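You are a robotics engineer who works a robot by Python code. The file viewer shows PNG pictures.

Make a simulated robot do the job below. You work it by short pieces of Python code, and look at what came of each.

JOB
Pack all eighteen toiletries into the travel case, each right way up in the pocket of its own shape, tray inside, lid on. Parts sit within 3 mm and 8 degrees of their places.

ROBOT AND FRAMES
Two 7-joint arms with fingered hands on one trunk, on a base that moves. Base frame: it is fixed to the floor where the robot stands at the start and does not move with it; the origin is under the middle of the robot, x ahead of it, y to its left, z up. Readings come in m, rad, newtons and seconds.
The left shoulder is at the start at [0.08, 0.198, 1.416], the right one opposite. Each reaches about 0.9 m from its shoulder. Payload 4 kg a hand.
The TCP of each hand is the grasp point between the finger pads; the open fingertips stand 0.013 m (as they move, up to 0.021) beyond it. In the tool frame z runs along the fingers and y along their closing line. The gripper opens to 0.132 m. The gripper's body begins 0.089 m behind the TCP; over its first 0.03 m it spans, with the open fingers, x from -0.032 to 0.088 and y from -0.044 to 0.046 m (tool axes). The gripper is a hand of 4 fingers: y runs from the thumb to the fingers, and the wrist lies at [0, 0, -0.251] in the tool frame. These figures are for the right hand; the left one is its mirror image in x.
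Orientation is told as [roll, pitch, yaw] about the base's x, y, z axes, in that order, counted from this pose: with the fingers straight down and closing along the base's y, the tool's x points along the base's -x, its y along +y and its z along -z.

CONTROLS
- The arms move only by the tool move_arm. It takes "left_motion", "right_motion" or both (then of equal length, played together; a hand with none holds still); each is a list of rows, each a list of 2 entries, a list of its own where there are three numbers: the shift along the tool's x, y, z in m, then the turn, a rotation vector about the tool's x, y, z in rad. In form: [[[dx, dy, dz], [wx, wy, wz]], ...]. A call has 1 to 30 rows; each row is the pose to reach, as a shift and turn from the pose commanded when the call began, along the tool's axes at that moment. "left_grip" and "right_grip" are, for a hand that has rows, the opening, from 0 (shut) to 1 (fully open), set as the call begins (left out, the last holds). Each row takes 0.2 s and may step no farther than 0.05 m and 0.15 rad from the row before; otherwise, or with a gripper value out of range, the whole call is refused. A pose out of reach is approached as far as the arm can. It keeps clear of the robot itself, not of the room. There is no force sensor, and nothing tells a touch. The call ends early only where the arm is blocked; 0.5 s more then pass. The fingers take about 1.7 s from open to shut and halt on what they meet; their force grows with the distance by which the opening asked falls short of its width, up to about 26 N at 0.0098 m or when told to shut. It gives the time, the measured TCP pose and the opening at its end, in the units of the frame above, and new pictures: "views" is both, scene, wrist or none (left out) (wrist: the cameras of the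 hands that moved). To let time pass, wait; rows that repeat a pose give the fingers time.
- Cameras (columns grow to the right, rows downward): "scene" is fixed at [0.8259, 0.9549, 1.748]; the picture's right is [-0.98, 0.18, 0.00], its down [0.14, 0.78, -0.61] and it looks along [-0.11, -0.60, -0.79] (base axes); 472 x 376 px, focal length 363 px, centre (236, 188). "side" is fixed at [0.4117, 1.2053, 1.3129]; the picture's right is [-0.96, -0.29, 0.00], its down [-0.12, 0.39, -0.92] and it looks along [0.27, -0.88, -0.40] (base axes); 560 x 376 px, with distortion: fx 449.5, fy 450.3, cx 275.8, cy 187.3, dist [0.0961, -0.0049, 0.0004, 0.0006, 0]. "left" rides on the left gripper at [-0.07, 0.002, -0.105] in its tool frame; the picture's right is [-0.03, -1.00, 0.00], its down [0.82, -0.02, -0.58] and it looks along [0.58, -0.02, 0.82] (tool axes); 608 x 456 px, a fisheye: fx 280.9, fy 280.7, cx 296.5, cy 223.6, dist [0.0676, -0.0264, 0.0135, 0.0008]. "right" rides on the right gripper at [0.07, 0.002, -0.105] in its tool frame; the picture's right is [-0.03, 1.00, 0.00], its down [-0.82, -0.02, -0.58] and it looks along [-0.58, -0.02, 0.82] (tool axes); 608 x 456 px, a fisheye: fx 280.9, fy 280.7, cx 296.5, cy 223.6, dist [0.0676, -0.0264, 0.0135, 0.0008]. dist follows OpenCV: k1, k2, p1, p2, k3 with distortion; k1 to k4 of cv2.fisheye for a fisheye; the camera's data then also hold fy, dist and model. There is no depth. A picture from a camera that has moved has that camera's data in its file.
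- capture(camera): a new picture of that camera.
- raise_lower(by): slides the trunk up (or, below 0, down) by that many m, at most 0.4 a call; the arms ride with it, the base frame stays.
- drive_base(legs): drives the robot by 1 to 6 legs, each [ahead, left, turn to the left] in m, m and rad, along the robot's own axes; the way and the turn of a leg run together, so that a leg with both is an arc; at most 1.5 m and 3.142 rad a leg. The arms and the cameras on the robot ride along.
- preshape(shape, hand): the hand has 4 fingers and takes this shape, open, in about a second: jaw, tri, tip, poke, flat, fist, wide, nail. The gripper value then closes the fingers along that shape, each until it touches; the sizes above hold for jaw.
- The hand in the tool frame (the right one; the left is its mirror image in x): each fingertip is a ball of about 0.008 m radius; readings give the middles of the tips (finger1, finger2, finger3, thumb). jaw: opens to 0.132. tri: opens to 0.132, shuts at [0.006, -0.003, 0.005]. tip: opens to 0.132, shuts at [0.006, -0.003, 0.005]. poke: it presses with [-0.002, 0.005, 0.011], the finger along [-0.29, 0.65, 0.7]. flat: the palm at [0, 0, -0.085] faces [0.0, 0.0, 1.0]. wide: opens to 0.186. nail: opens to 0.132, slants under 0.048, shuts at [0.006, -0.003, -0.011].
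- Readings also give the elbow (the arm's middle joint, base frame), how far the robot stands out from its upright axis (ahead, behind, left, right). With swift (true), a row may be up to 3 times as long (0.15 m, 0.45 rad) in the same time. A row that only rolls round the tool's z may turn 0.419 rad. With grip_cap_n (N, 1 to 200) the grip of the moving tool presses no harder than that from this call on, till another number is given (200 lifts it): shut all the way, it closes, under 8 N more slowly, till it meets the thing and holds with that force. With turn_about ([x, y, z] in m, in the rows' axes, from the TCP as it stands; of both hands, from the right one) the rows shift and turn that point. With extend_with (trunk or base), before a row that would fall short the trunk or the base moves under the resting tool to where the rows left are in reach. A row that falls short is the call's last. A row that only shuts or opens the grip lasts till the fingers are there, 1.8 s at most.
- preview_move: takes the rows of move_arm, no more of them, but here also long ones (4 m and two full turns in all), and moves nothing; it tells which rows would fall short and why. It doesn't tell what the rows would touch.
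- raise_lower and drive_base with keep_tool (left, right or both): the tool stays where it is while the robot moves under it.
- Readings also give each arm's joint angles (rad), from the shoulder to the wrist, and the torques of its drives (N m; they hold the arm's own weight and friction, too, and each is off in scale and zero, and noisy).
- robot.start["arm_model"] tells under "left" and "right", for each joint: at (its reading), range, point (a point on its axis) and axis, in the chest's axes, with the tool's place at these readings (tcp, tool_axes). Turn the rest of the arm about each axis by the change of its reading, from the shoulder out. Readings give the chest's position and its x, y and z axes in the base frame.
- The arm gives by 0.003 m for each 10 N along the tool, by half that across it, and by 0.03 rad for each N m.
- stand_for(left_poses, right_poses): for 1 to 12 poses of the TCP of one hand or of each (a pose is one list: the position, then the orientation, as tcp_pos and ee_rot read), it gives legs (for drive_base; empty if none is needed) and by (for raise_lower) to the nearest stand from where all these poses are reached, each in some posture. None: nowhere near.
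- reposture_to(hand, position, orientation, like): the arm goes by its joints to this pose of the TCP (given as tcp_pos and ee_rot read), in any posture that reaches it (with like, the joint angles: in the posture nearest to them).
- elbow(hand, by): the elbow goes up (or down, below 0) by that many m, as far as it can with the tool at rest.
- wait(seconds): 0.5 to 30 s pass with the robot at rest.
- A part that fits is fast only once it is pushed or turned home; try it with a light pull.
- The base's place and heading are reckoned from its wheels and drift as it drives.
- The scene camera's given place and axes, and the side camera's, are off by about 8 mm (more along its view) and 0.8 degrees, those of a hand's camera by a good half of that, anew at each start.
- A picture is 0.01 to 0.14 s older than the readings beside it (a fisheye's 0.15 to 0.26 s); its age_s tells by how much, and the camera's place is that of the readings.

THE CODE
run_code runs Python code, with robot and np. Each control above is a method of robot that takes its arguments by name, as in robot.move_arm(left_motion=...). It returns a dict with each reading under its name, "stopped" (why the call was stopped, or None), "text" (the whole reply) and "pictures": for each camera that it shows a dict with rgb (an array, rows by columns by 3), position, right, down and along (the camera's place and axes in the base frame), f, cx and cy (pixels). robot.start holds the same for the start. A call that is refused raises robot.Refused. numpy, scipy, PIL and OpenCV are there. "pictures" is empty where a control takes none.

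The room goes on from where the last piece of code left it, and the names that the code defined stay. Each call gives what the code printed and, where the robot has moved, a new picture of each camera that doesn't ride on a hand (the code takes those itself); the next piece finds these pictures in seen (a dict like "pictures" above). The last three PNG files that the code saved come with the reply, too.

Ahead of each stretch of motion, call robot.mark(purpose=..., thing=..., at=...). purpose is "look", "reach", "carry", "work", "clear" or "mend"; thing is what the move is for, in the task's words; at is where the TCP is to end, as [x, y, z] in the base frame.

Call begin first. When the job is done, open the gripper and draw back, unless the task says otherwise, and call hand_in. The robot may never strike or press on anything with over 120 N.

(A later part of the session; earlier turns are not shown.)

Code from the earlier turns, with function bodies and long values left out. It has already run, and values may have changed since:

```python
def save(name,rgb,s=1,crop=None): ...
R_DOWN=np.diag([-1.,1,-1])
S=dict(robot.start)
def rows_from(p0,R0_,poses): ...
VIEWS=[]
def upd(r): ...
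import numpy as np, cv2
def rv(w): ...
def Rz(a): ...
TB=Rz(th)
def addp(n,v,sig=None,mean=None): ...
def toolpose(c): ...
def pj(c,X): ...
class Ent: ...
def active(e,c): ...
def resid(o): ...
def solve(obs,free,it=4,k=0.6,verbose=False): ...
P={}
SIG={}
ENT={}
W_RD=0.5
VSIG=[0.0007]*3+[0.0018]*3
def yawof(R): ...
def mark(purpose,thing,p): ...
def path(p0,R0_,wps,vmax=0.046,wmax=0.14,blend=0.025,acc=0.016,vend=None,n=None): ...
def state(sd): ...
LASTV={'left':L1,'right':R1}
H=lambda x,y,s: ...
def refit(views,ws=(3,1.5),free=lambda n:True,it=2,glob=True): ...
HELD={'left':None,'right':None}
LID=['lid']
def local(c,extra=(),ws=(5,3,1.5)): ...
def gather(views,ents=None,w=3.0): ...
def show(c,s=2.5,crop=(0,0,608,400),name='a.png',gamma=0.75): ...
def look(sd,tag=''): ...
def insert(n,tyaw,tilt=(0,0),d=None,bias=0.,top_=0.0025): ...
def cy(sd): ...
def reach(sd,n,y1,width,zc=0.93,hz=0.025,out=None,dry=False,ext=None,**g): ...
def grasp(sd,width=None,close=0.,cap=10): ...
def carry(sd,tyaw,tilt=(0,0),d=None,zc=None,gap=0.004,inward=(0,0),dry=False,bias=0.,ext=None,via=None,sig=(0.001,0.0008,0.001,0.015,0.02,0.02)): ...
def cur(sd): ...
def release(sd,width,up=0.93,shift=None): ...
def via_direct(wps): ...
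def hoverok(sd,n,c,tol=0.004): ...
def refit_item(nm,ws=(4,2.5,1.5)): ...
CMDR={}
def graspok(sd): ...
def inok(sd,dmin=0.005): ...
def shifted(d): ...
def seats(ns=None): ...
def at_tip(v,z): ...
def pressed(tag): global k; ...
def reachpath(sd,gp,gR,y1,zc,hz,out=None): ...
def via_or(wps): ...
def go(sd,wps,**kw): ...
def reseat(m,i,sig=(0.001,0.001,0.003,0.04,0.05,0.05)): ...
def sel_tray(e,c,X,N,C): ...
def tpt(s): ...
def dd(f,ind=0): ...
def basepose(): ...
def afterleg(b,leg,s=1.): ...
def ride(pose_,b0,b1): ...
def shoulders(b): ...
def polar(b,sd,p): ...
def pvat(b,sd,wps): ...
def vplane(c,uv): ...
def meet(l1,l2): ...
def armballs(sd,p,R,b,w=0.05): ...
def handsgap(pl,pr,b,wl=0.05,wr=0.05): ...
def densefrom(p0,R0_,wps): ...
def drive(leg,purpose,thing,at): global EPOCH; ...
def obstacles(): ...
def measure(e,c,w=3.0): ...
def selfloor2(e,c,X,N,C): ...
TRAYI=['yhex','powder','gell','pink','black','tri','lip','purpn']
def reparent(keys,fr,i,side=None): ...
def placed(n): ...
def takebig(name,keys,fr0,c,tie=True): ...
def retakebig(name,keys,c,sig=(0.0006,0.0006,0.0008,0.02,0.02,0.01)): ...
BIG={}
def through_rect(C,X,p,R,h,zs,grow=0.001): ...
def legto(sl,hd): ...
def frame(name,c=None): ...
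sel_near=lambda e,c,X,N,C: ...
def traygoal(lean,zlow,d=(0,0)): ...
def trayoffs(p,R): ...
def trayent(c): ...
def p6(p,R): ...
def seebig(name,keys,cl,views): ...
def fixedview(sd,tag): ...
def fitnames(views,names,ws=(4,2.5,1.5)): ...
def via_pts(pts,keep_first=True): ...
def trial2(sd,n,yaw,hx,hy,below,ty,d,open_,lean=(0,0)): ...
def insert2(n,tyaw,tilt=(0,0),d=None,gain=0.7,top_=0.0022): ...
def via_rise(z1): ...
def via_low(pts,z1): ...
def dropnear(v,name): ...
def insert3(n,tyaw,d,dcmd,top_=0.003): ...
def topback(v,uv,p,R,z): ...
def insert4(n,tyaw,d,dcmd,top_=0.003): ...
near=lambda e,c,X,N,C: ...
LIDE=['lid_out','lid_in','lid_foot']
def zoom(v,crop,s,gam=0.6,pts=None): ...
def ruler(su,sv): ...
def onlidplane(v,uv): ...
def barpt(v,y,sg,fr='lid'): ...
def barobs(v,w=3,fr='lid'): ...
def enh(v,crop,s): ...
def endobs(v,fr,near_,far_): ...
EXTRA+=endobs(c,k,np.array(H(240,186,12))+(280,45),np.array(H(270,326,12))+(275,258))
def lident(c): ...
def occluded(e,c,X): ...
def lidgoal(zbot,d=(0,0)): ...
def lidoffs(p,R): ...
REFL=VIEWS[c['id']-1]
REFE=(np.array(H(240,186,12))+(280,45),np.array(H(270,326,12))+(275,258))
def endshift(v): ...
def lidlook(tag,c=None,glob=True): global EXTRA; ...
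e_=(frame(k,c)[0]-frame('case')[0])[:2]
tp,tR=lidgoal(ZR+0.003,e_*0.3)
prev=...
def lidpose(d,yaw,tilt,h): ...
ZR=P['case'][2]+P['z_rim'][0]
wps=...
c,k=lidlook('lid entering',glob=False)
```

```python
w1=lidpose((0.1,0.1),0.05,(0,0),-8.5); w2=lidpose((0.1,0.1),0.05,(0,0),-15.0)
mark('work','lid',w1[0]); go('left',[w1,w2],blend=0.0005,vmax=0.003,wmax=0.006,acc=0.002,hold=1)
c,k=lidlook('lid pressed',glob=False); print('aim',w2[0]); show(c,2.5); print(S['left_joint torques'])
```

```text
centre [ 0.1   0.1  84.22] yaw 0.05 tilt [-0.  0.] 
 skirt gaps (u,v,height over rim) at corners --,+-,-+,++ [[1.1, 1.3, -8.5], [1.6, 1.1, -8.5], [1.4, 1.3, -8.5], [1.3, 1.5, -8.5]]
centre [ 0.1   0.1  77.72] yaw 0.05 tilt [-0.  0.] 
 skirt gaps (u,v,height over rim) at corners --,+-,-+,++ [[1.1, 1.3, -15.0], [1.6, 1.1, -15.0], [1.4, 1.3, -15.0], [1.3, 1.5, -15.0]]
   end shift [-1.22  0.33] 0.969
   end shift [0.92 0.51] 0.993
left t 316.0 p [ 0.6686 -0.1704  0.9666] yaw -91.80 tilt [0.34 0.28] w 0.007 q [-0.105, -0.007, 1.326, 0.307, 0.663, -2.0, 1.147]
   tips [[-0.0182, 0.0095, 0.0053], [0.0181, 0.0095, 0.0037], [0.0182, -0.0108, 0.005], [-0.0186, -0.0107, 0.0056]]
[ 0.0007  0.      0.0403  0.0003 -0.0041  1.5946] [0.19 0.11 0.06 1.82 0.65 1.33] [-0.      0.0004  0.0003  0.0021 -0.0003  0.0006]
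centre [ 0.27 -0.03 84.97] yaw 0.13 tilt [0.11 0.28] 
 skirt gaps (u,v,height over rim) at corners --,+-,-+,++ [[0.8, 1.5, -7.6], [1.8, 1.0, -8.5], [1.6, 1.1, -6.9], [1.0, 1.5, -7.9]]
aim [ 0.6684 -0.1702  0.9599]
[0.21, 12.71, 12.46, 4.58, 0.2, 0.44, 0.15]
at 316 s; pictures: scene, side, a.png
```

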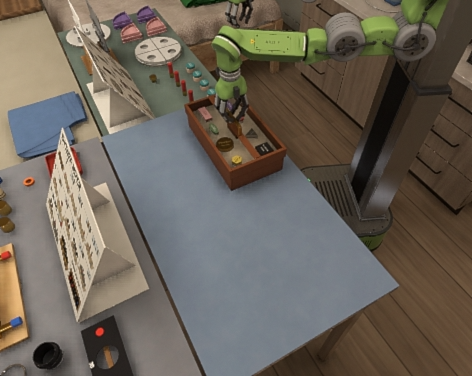

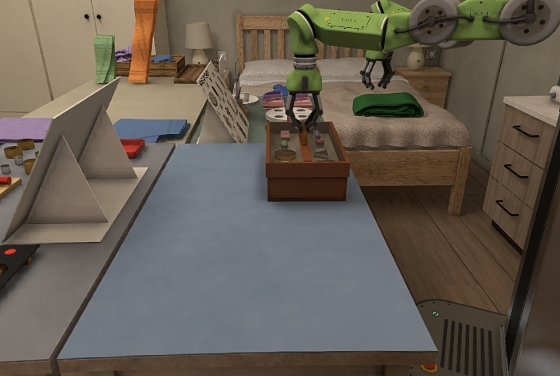

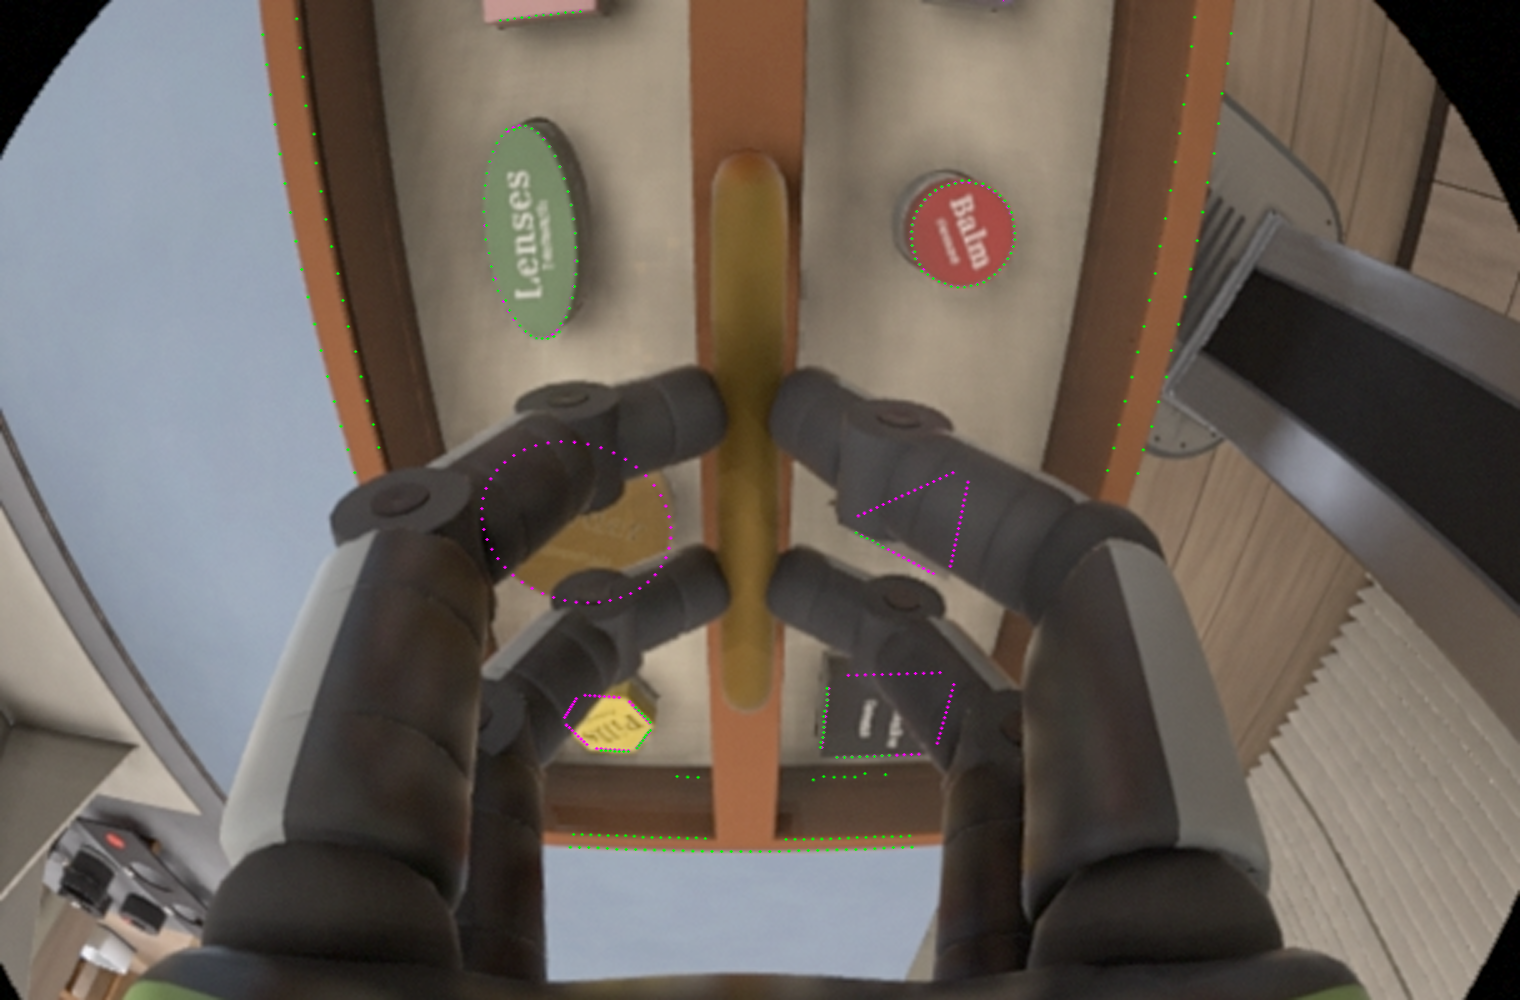

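```python
addp('z_lsh',[-0.028],0.004)
for v in (REFL,VIEWS[REFL['id']+1]):
    fr=[e for e in ENT.values() if e.name=='lid_out' and active(e,v)][0].fr
    e=Ent('lid_sh','rect','d_lid_in',fr,z='z_lsh',mode='line',n=400,valid=[v['id'],v['id']+1],sel=lambda e,c,X,N,C:(abs((N@frame(e.fr,c)[1])[:,0])>0.9)&(np.linalg.norm(C-X,axis=1)<0.25),bias='b_lid'); e.big=True; e.side='left'
    for w in(3,2):
        o=gather([v],[e],w); solve(o,lambda q:q=='z_lsh',it=3)
    X,N=e.pts(v); sg=np.sign((N@frame(fr,v)[1])[:,0])[o[0]['idx']]; r_=resid(o[0])
    print(v['tag'],len(r_),P['z_lsh'],SIG['z_lsh'],np.median(r_[sg>0]).round(2),np.median(r_[sg<0]).round(2))
print('lid height',P['z_lfoot'],'top over rim now',frame(k,c)[0][2]-ZR)
def enh2(v,crop,s,lo=35,hi=120):
    x=np.clip((v['img'][crop[1]:crop[3],crop[0]:crop[2]]-lo)/(hi-lo),0,1)*255; return cv2.resize(x.astype(np.uint8),None,fx=s,fy=s,interpolation=cv2.INTER_CUBIC)
save('a.png',np.vstack([enh2(v,(205,290,390,345),7) for v in VIEWS[-3:]]))
save('b.png',np.hstack([enh2(v,(410,0,500,160),5) for v in VIEWS[-3:]]))
```

```text
lid lifted 77 [-0.0275] [0.0001] -0.11 0.13
lid over case 79 [-0.0278] [0.0001] 0.03 -0.05
lid height [-0.0369] top over rim now 0.02925643468079575
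at 316 s; pictures: a.png, b.png
```

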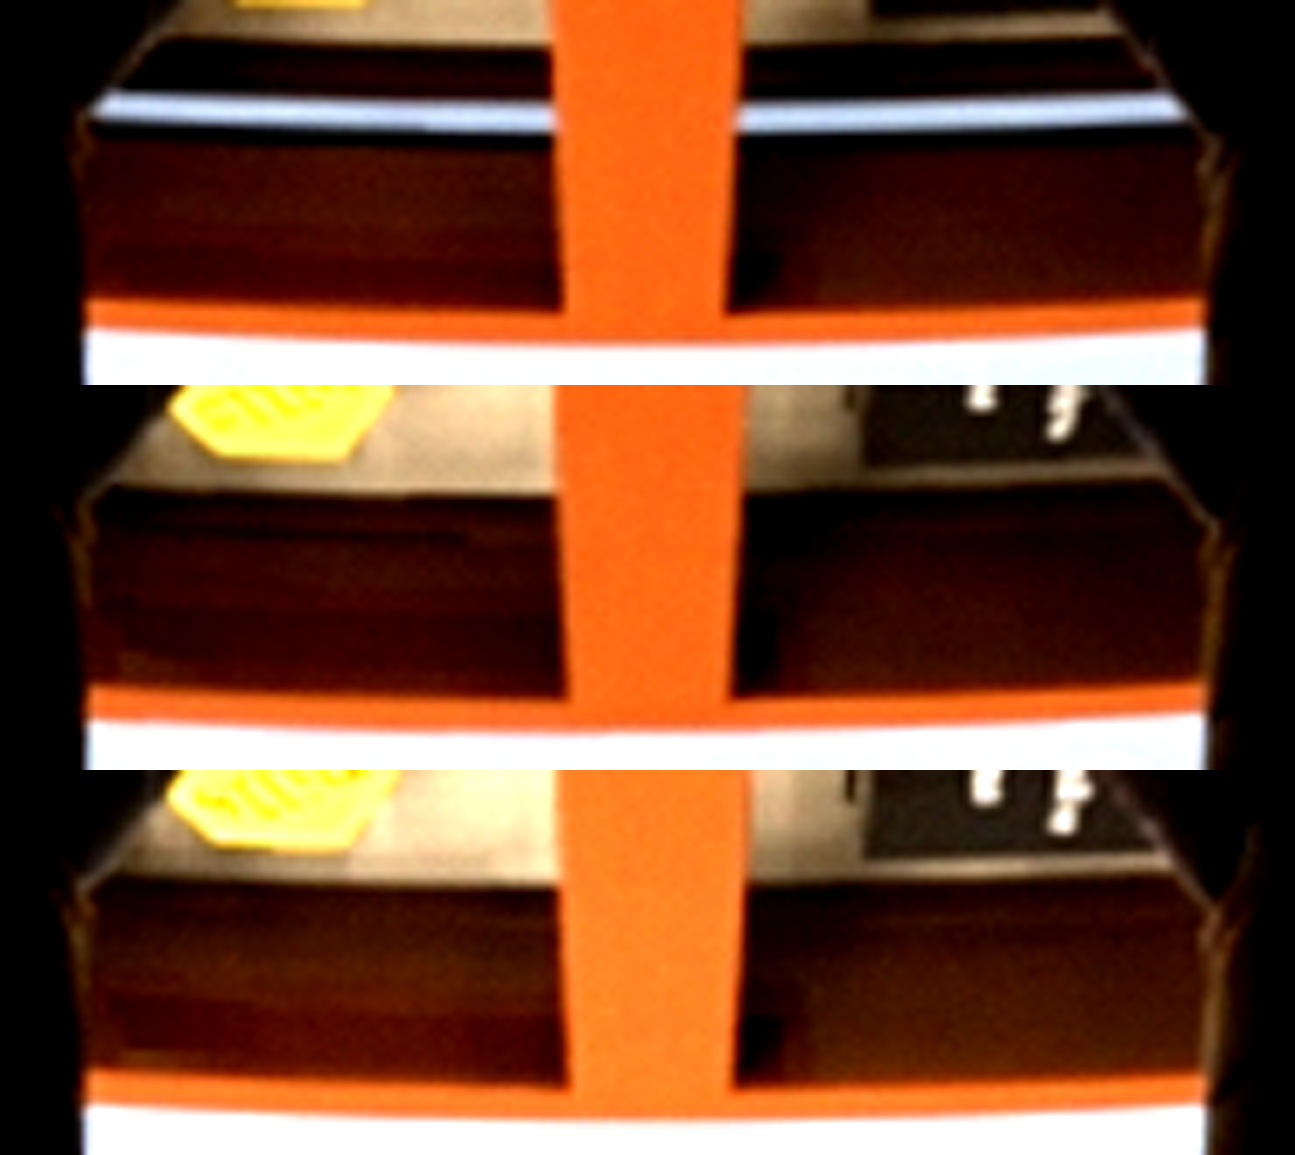

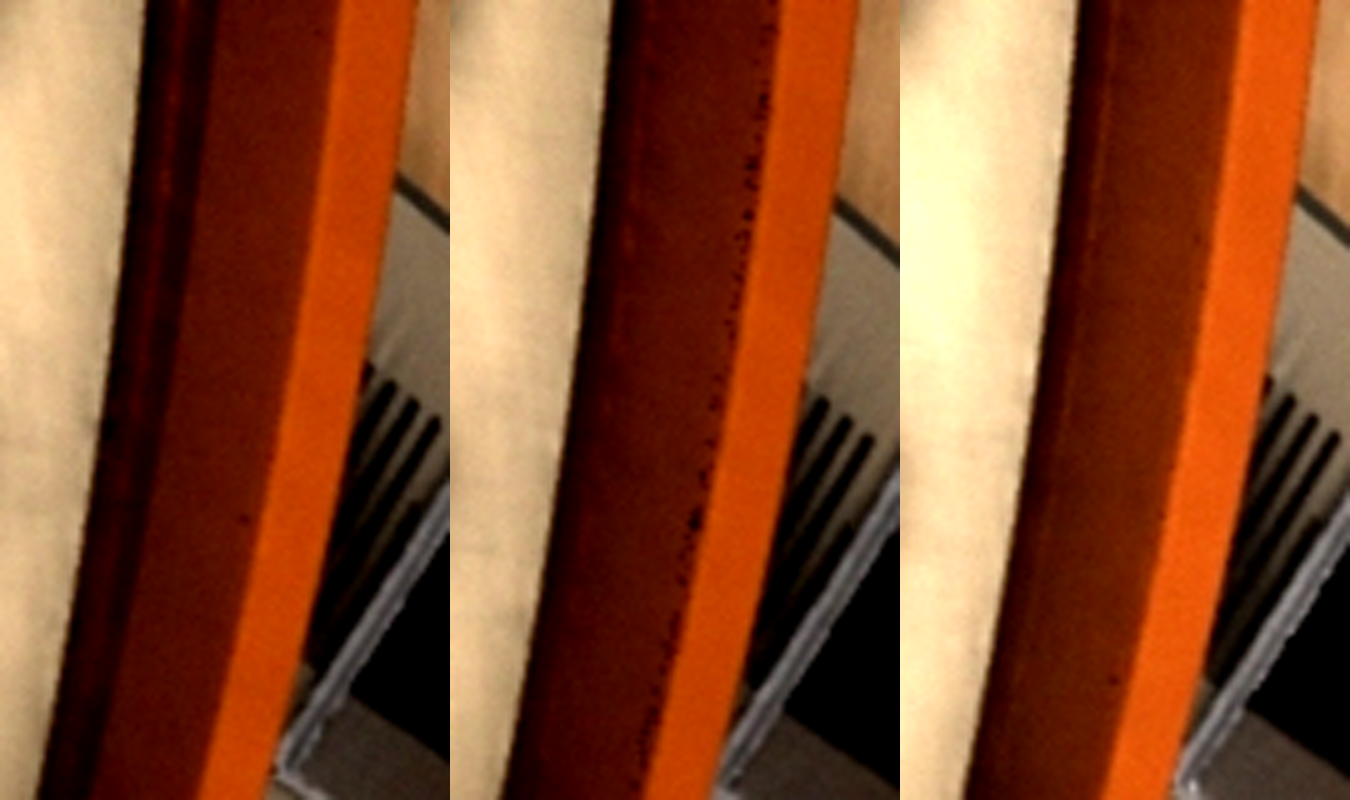

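```python
p0,R0_=cur('left'); fin=np.array([0.68,-0.04,1.06]); dz=0.0062
pa=[(p0+[0,0,z],R0_) for z in(0.003,dz,dz,dz,dz)]+path(p0+[0,0,dz],R0_,[(p0+[0,0,dz+0.06],R0_),(fin+[0,0,dz],R0_)],vend=0.01)
rows=rows_from(p0,R0_,pa); print(len(rows),robot.preview_move(left_motion=rows)['text'][:80])
mark('clear','lid',fin); r=upd(robot.move_arm(left_motion=rows+[rows[-1]],left_grip=0.6)); LASTV['left']=None; HELD['left']=None; CMDR.pop('left',None)
i=len(VIEWS); q=p6(*frame(k,c)); addp('lid2',q,[0.002,0.002,0.002,0.01,0.01,0.01]); reparent(LIDE,'lid2',i); LID[0]='lid2'
ENT['lid_out'].sel=lambda e,c,X,N,C:np.linalg.norm(C-X,axis=1)<0.4
ENT['lid_in'].sel=lambda e,c,X,N,C:(np.linalg.norm(C-X,axis=1)<0.4)&~(abs(((X-frame(e.fr,c)[0])@frame(e.fr,c)[1])[:,0])<0.014)
c=look('left','final'); print(local(c,('lid2',),ws=(3,2,1.5))); print(refit([c],(1.5,),it=1)); state('left'); lidoffs(*frame('lid2')); print(SIG['lid2']); seats(TRAYI); show(c,2.5)
vs=[fixedview('side','final'),fixedview('scene','final')]; ims=[]
for v,s,crop in zip(vs,(8,7),((255,115,360,205),(180,90,295,195))):
    im=cv2.resize((255*(v['rgb']/255.)**.7).astype(np.uint8),None,fx=s,fy=s,interpolation=cv2.INTER_CUBIC)
    for q in (pj(v,ENT['lid_out'].pts(v)[0][::3])+.5)*s: cv2.circle(im,(int(q[0]),int(q[1])),1,(0,255,0),-1)
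    ims.append(im[crop[1]*s:crop[3]*s,crop[0]*s:crop[2]*s][:720])
save('b.png',np.hstack(ims))
save('c.png',np.hstack([cv2.resize(x,None,fx=1.7,fy=1.7,interpolation=cv2.INTER_CUBIC) for x in(robot.start['pictures']['scene']['rgb'],vs[1]['rgb'])]))
```

```text
12 every row is in reach
left fingertips at the last pose, as now bent (base frame)
(331, 0.19847075858107188)
(43655, 0.14129255777584224)
left t 319.0 p [ 0.6796 -0.0392  1.0587] yaw -91.93 tilt [0.14 0.62] w 0.0774 q [0.169, -0.211, 1.646, 0.435, 0.909, -2.398, 1.121]
   tips [[-0.0178, 0.0474, 0.0049], [0.0173, 0.0465, 0.0045], [0.0179, -0.0476, 0.0043], [-0.0197, -0.0468, 0.0048]]
centre [-0.07 -0.25 84.45] yaw -0.07 tilt [ 0.11 -0.07] 
 skirt gaps (u,v,height over rim) at corners --,+-,-+,++ [[1.6, 1.3, -8.7], [1.1, 1.6, -8.5], [1.1, 1.2, -8.0], [1.5, 1.0, -7.8]]
[0.0003 0.0003 0.0004 0.0018 0.0038 0.0041]
yhex    [-1.2  0.7 -8.3] yaw -0.1 tilt [0.4 2.6] sd z 0.3
powder  [-0.4  0.7 -8.5] yaw 0.0 tilt [-0.5 -0.2] sd z 0.3
gell    [ 0.8  0.5 -8.6] yaw -0.1 tilt [-0.9  0.6] sd z 0.2
pink    [-0.3  0.8 -8.5] yaw -0.1 tilt [0.  0.9] sd z 0.1
black   [-0.3 -1.  -8.3] yaw -0.1 tilt [-0.1 -0.7] sd z 0.1
tri     [-0.5 -0.1 -8.5] yaw -0.5 tilt [-0.3  0.4] sd z 0.2
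lip     [-0.5  0.  -8.4] yaw -0.0 tilt [-0.4  0.3] sd z 0.1
purpn   [ 0.1  0.  -9.2] yaw 0.3 tilt [-0.5  0.1] sd z 2.9
at 319 s; pictures: scene, side, a.png, b.png, c.png
```

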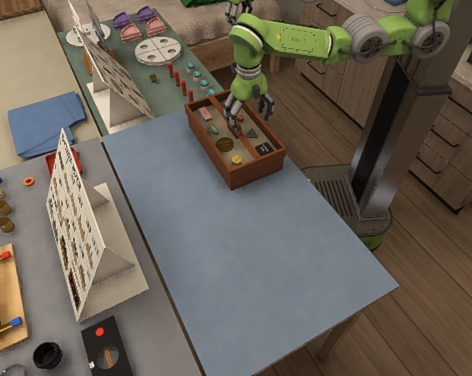

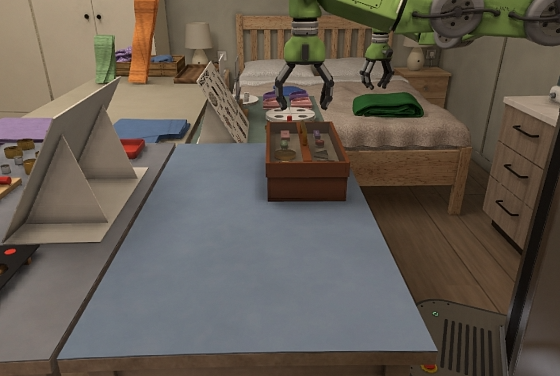

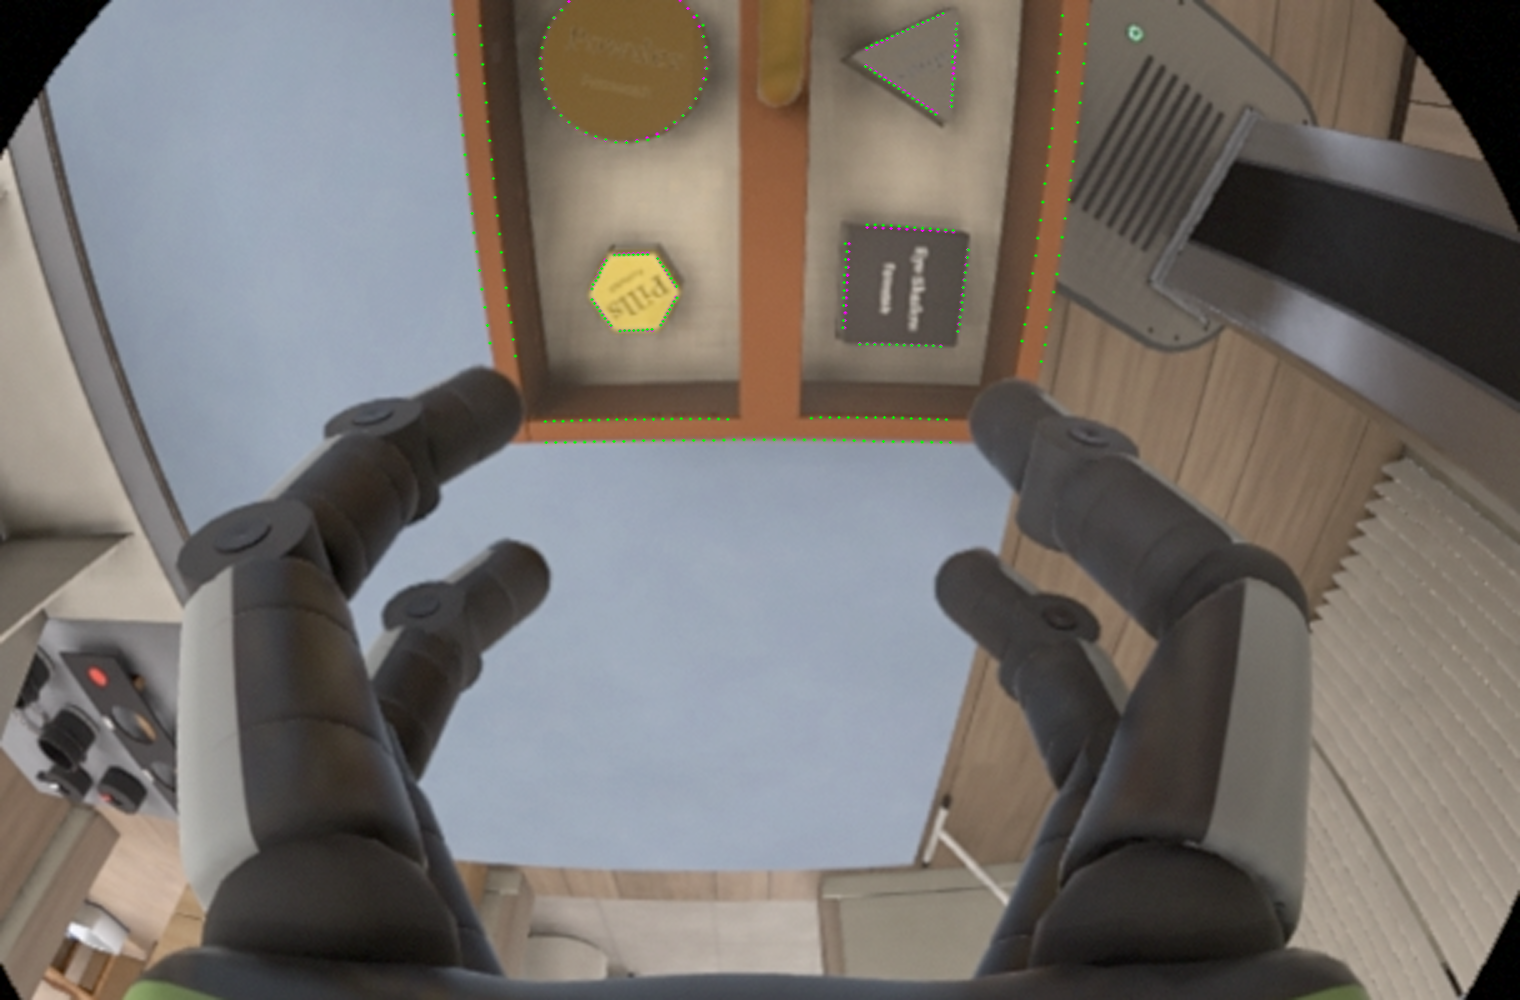

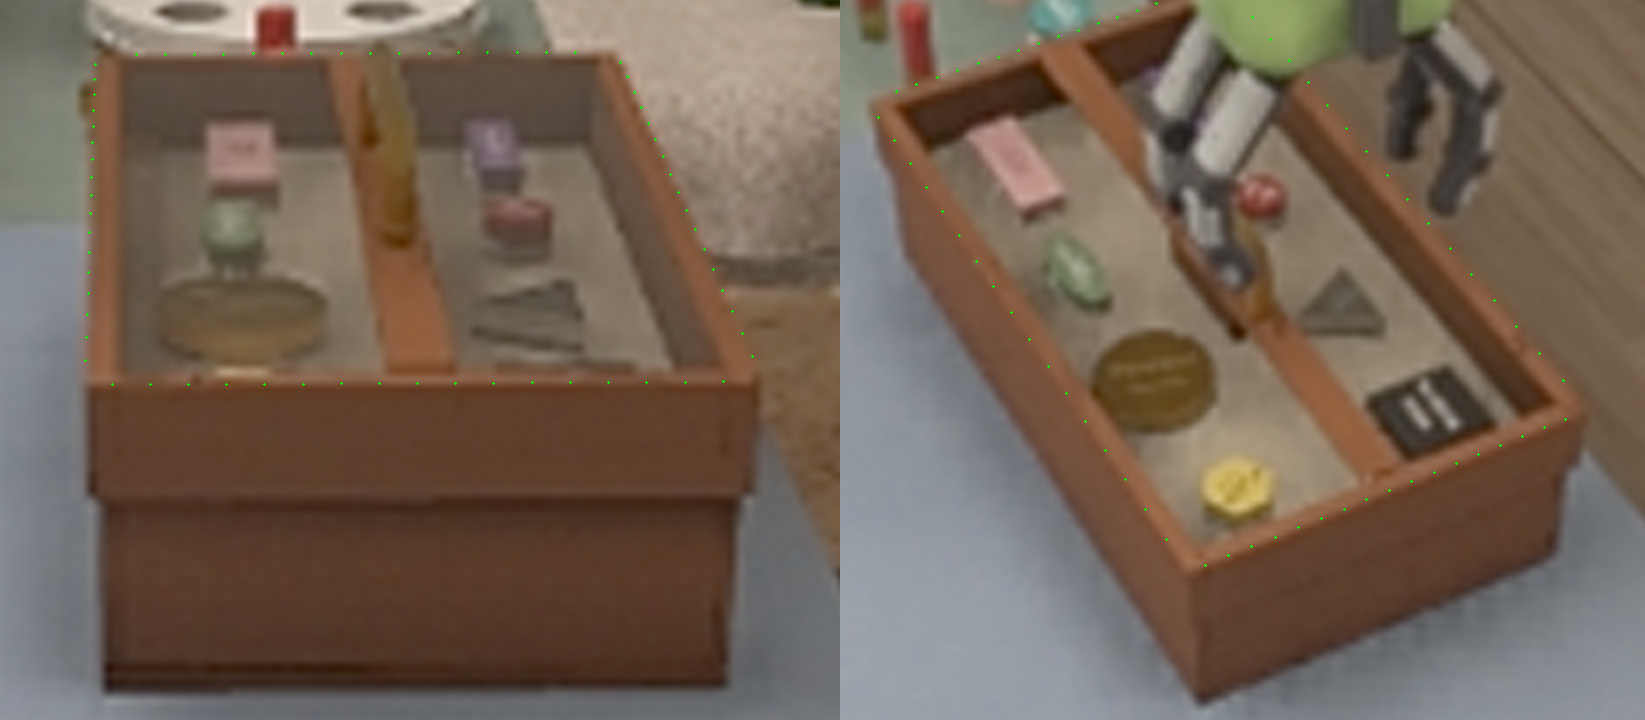

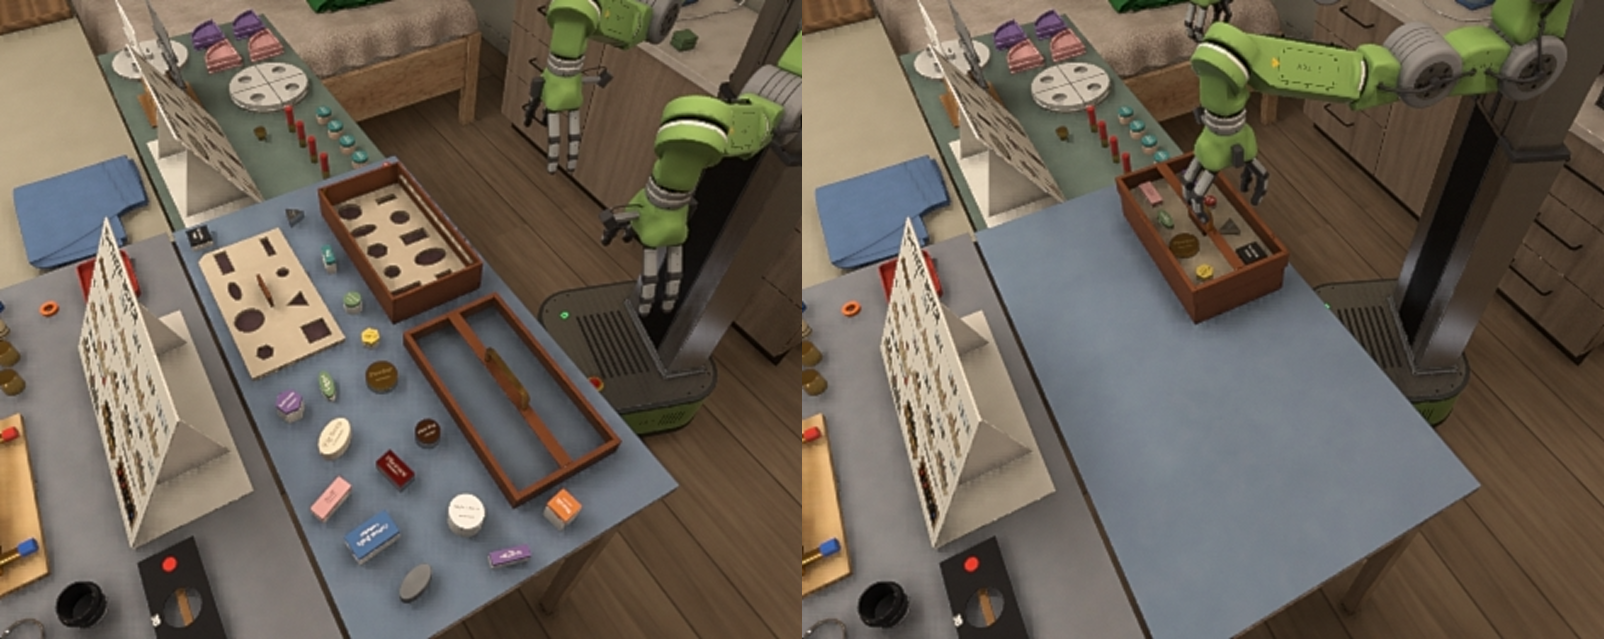

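Request:
hand_in()

```text
Handed in.
```

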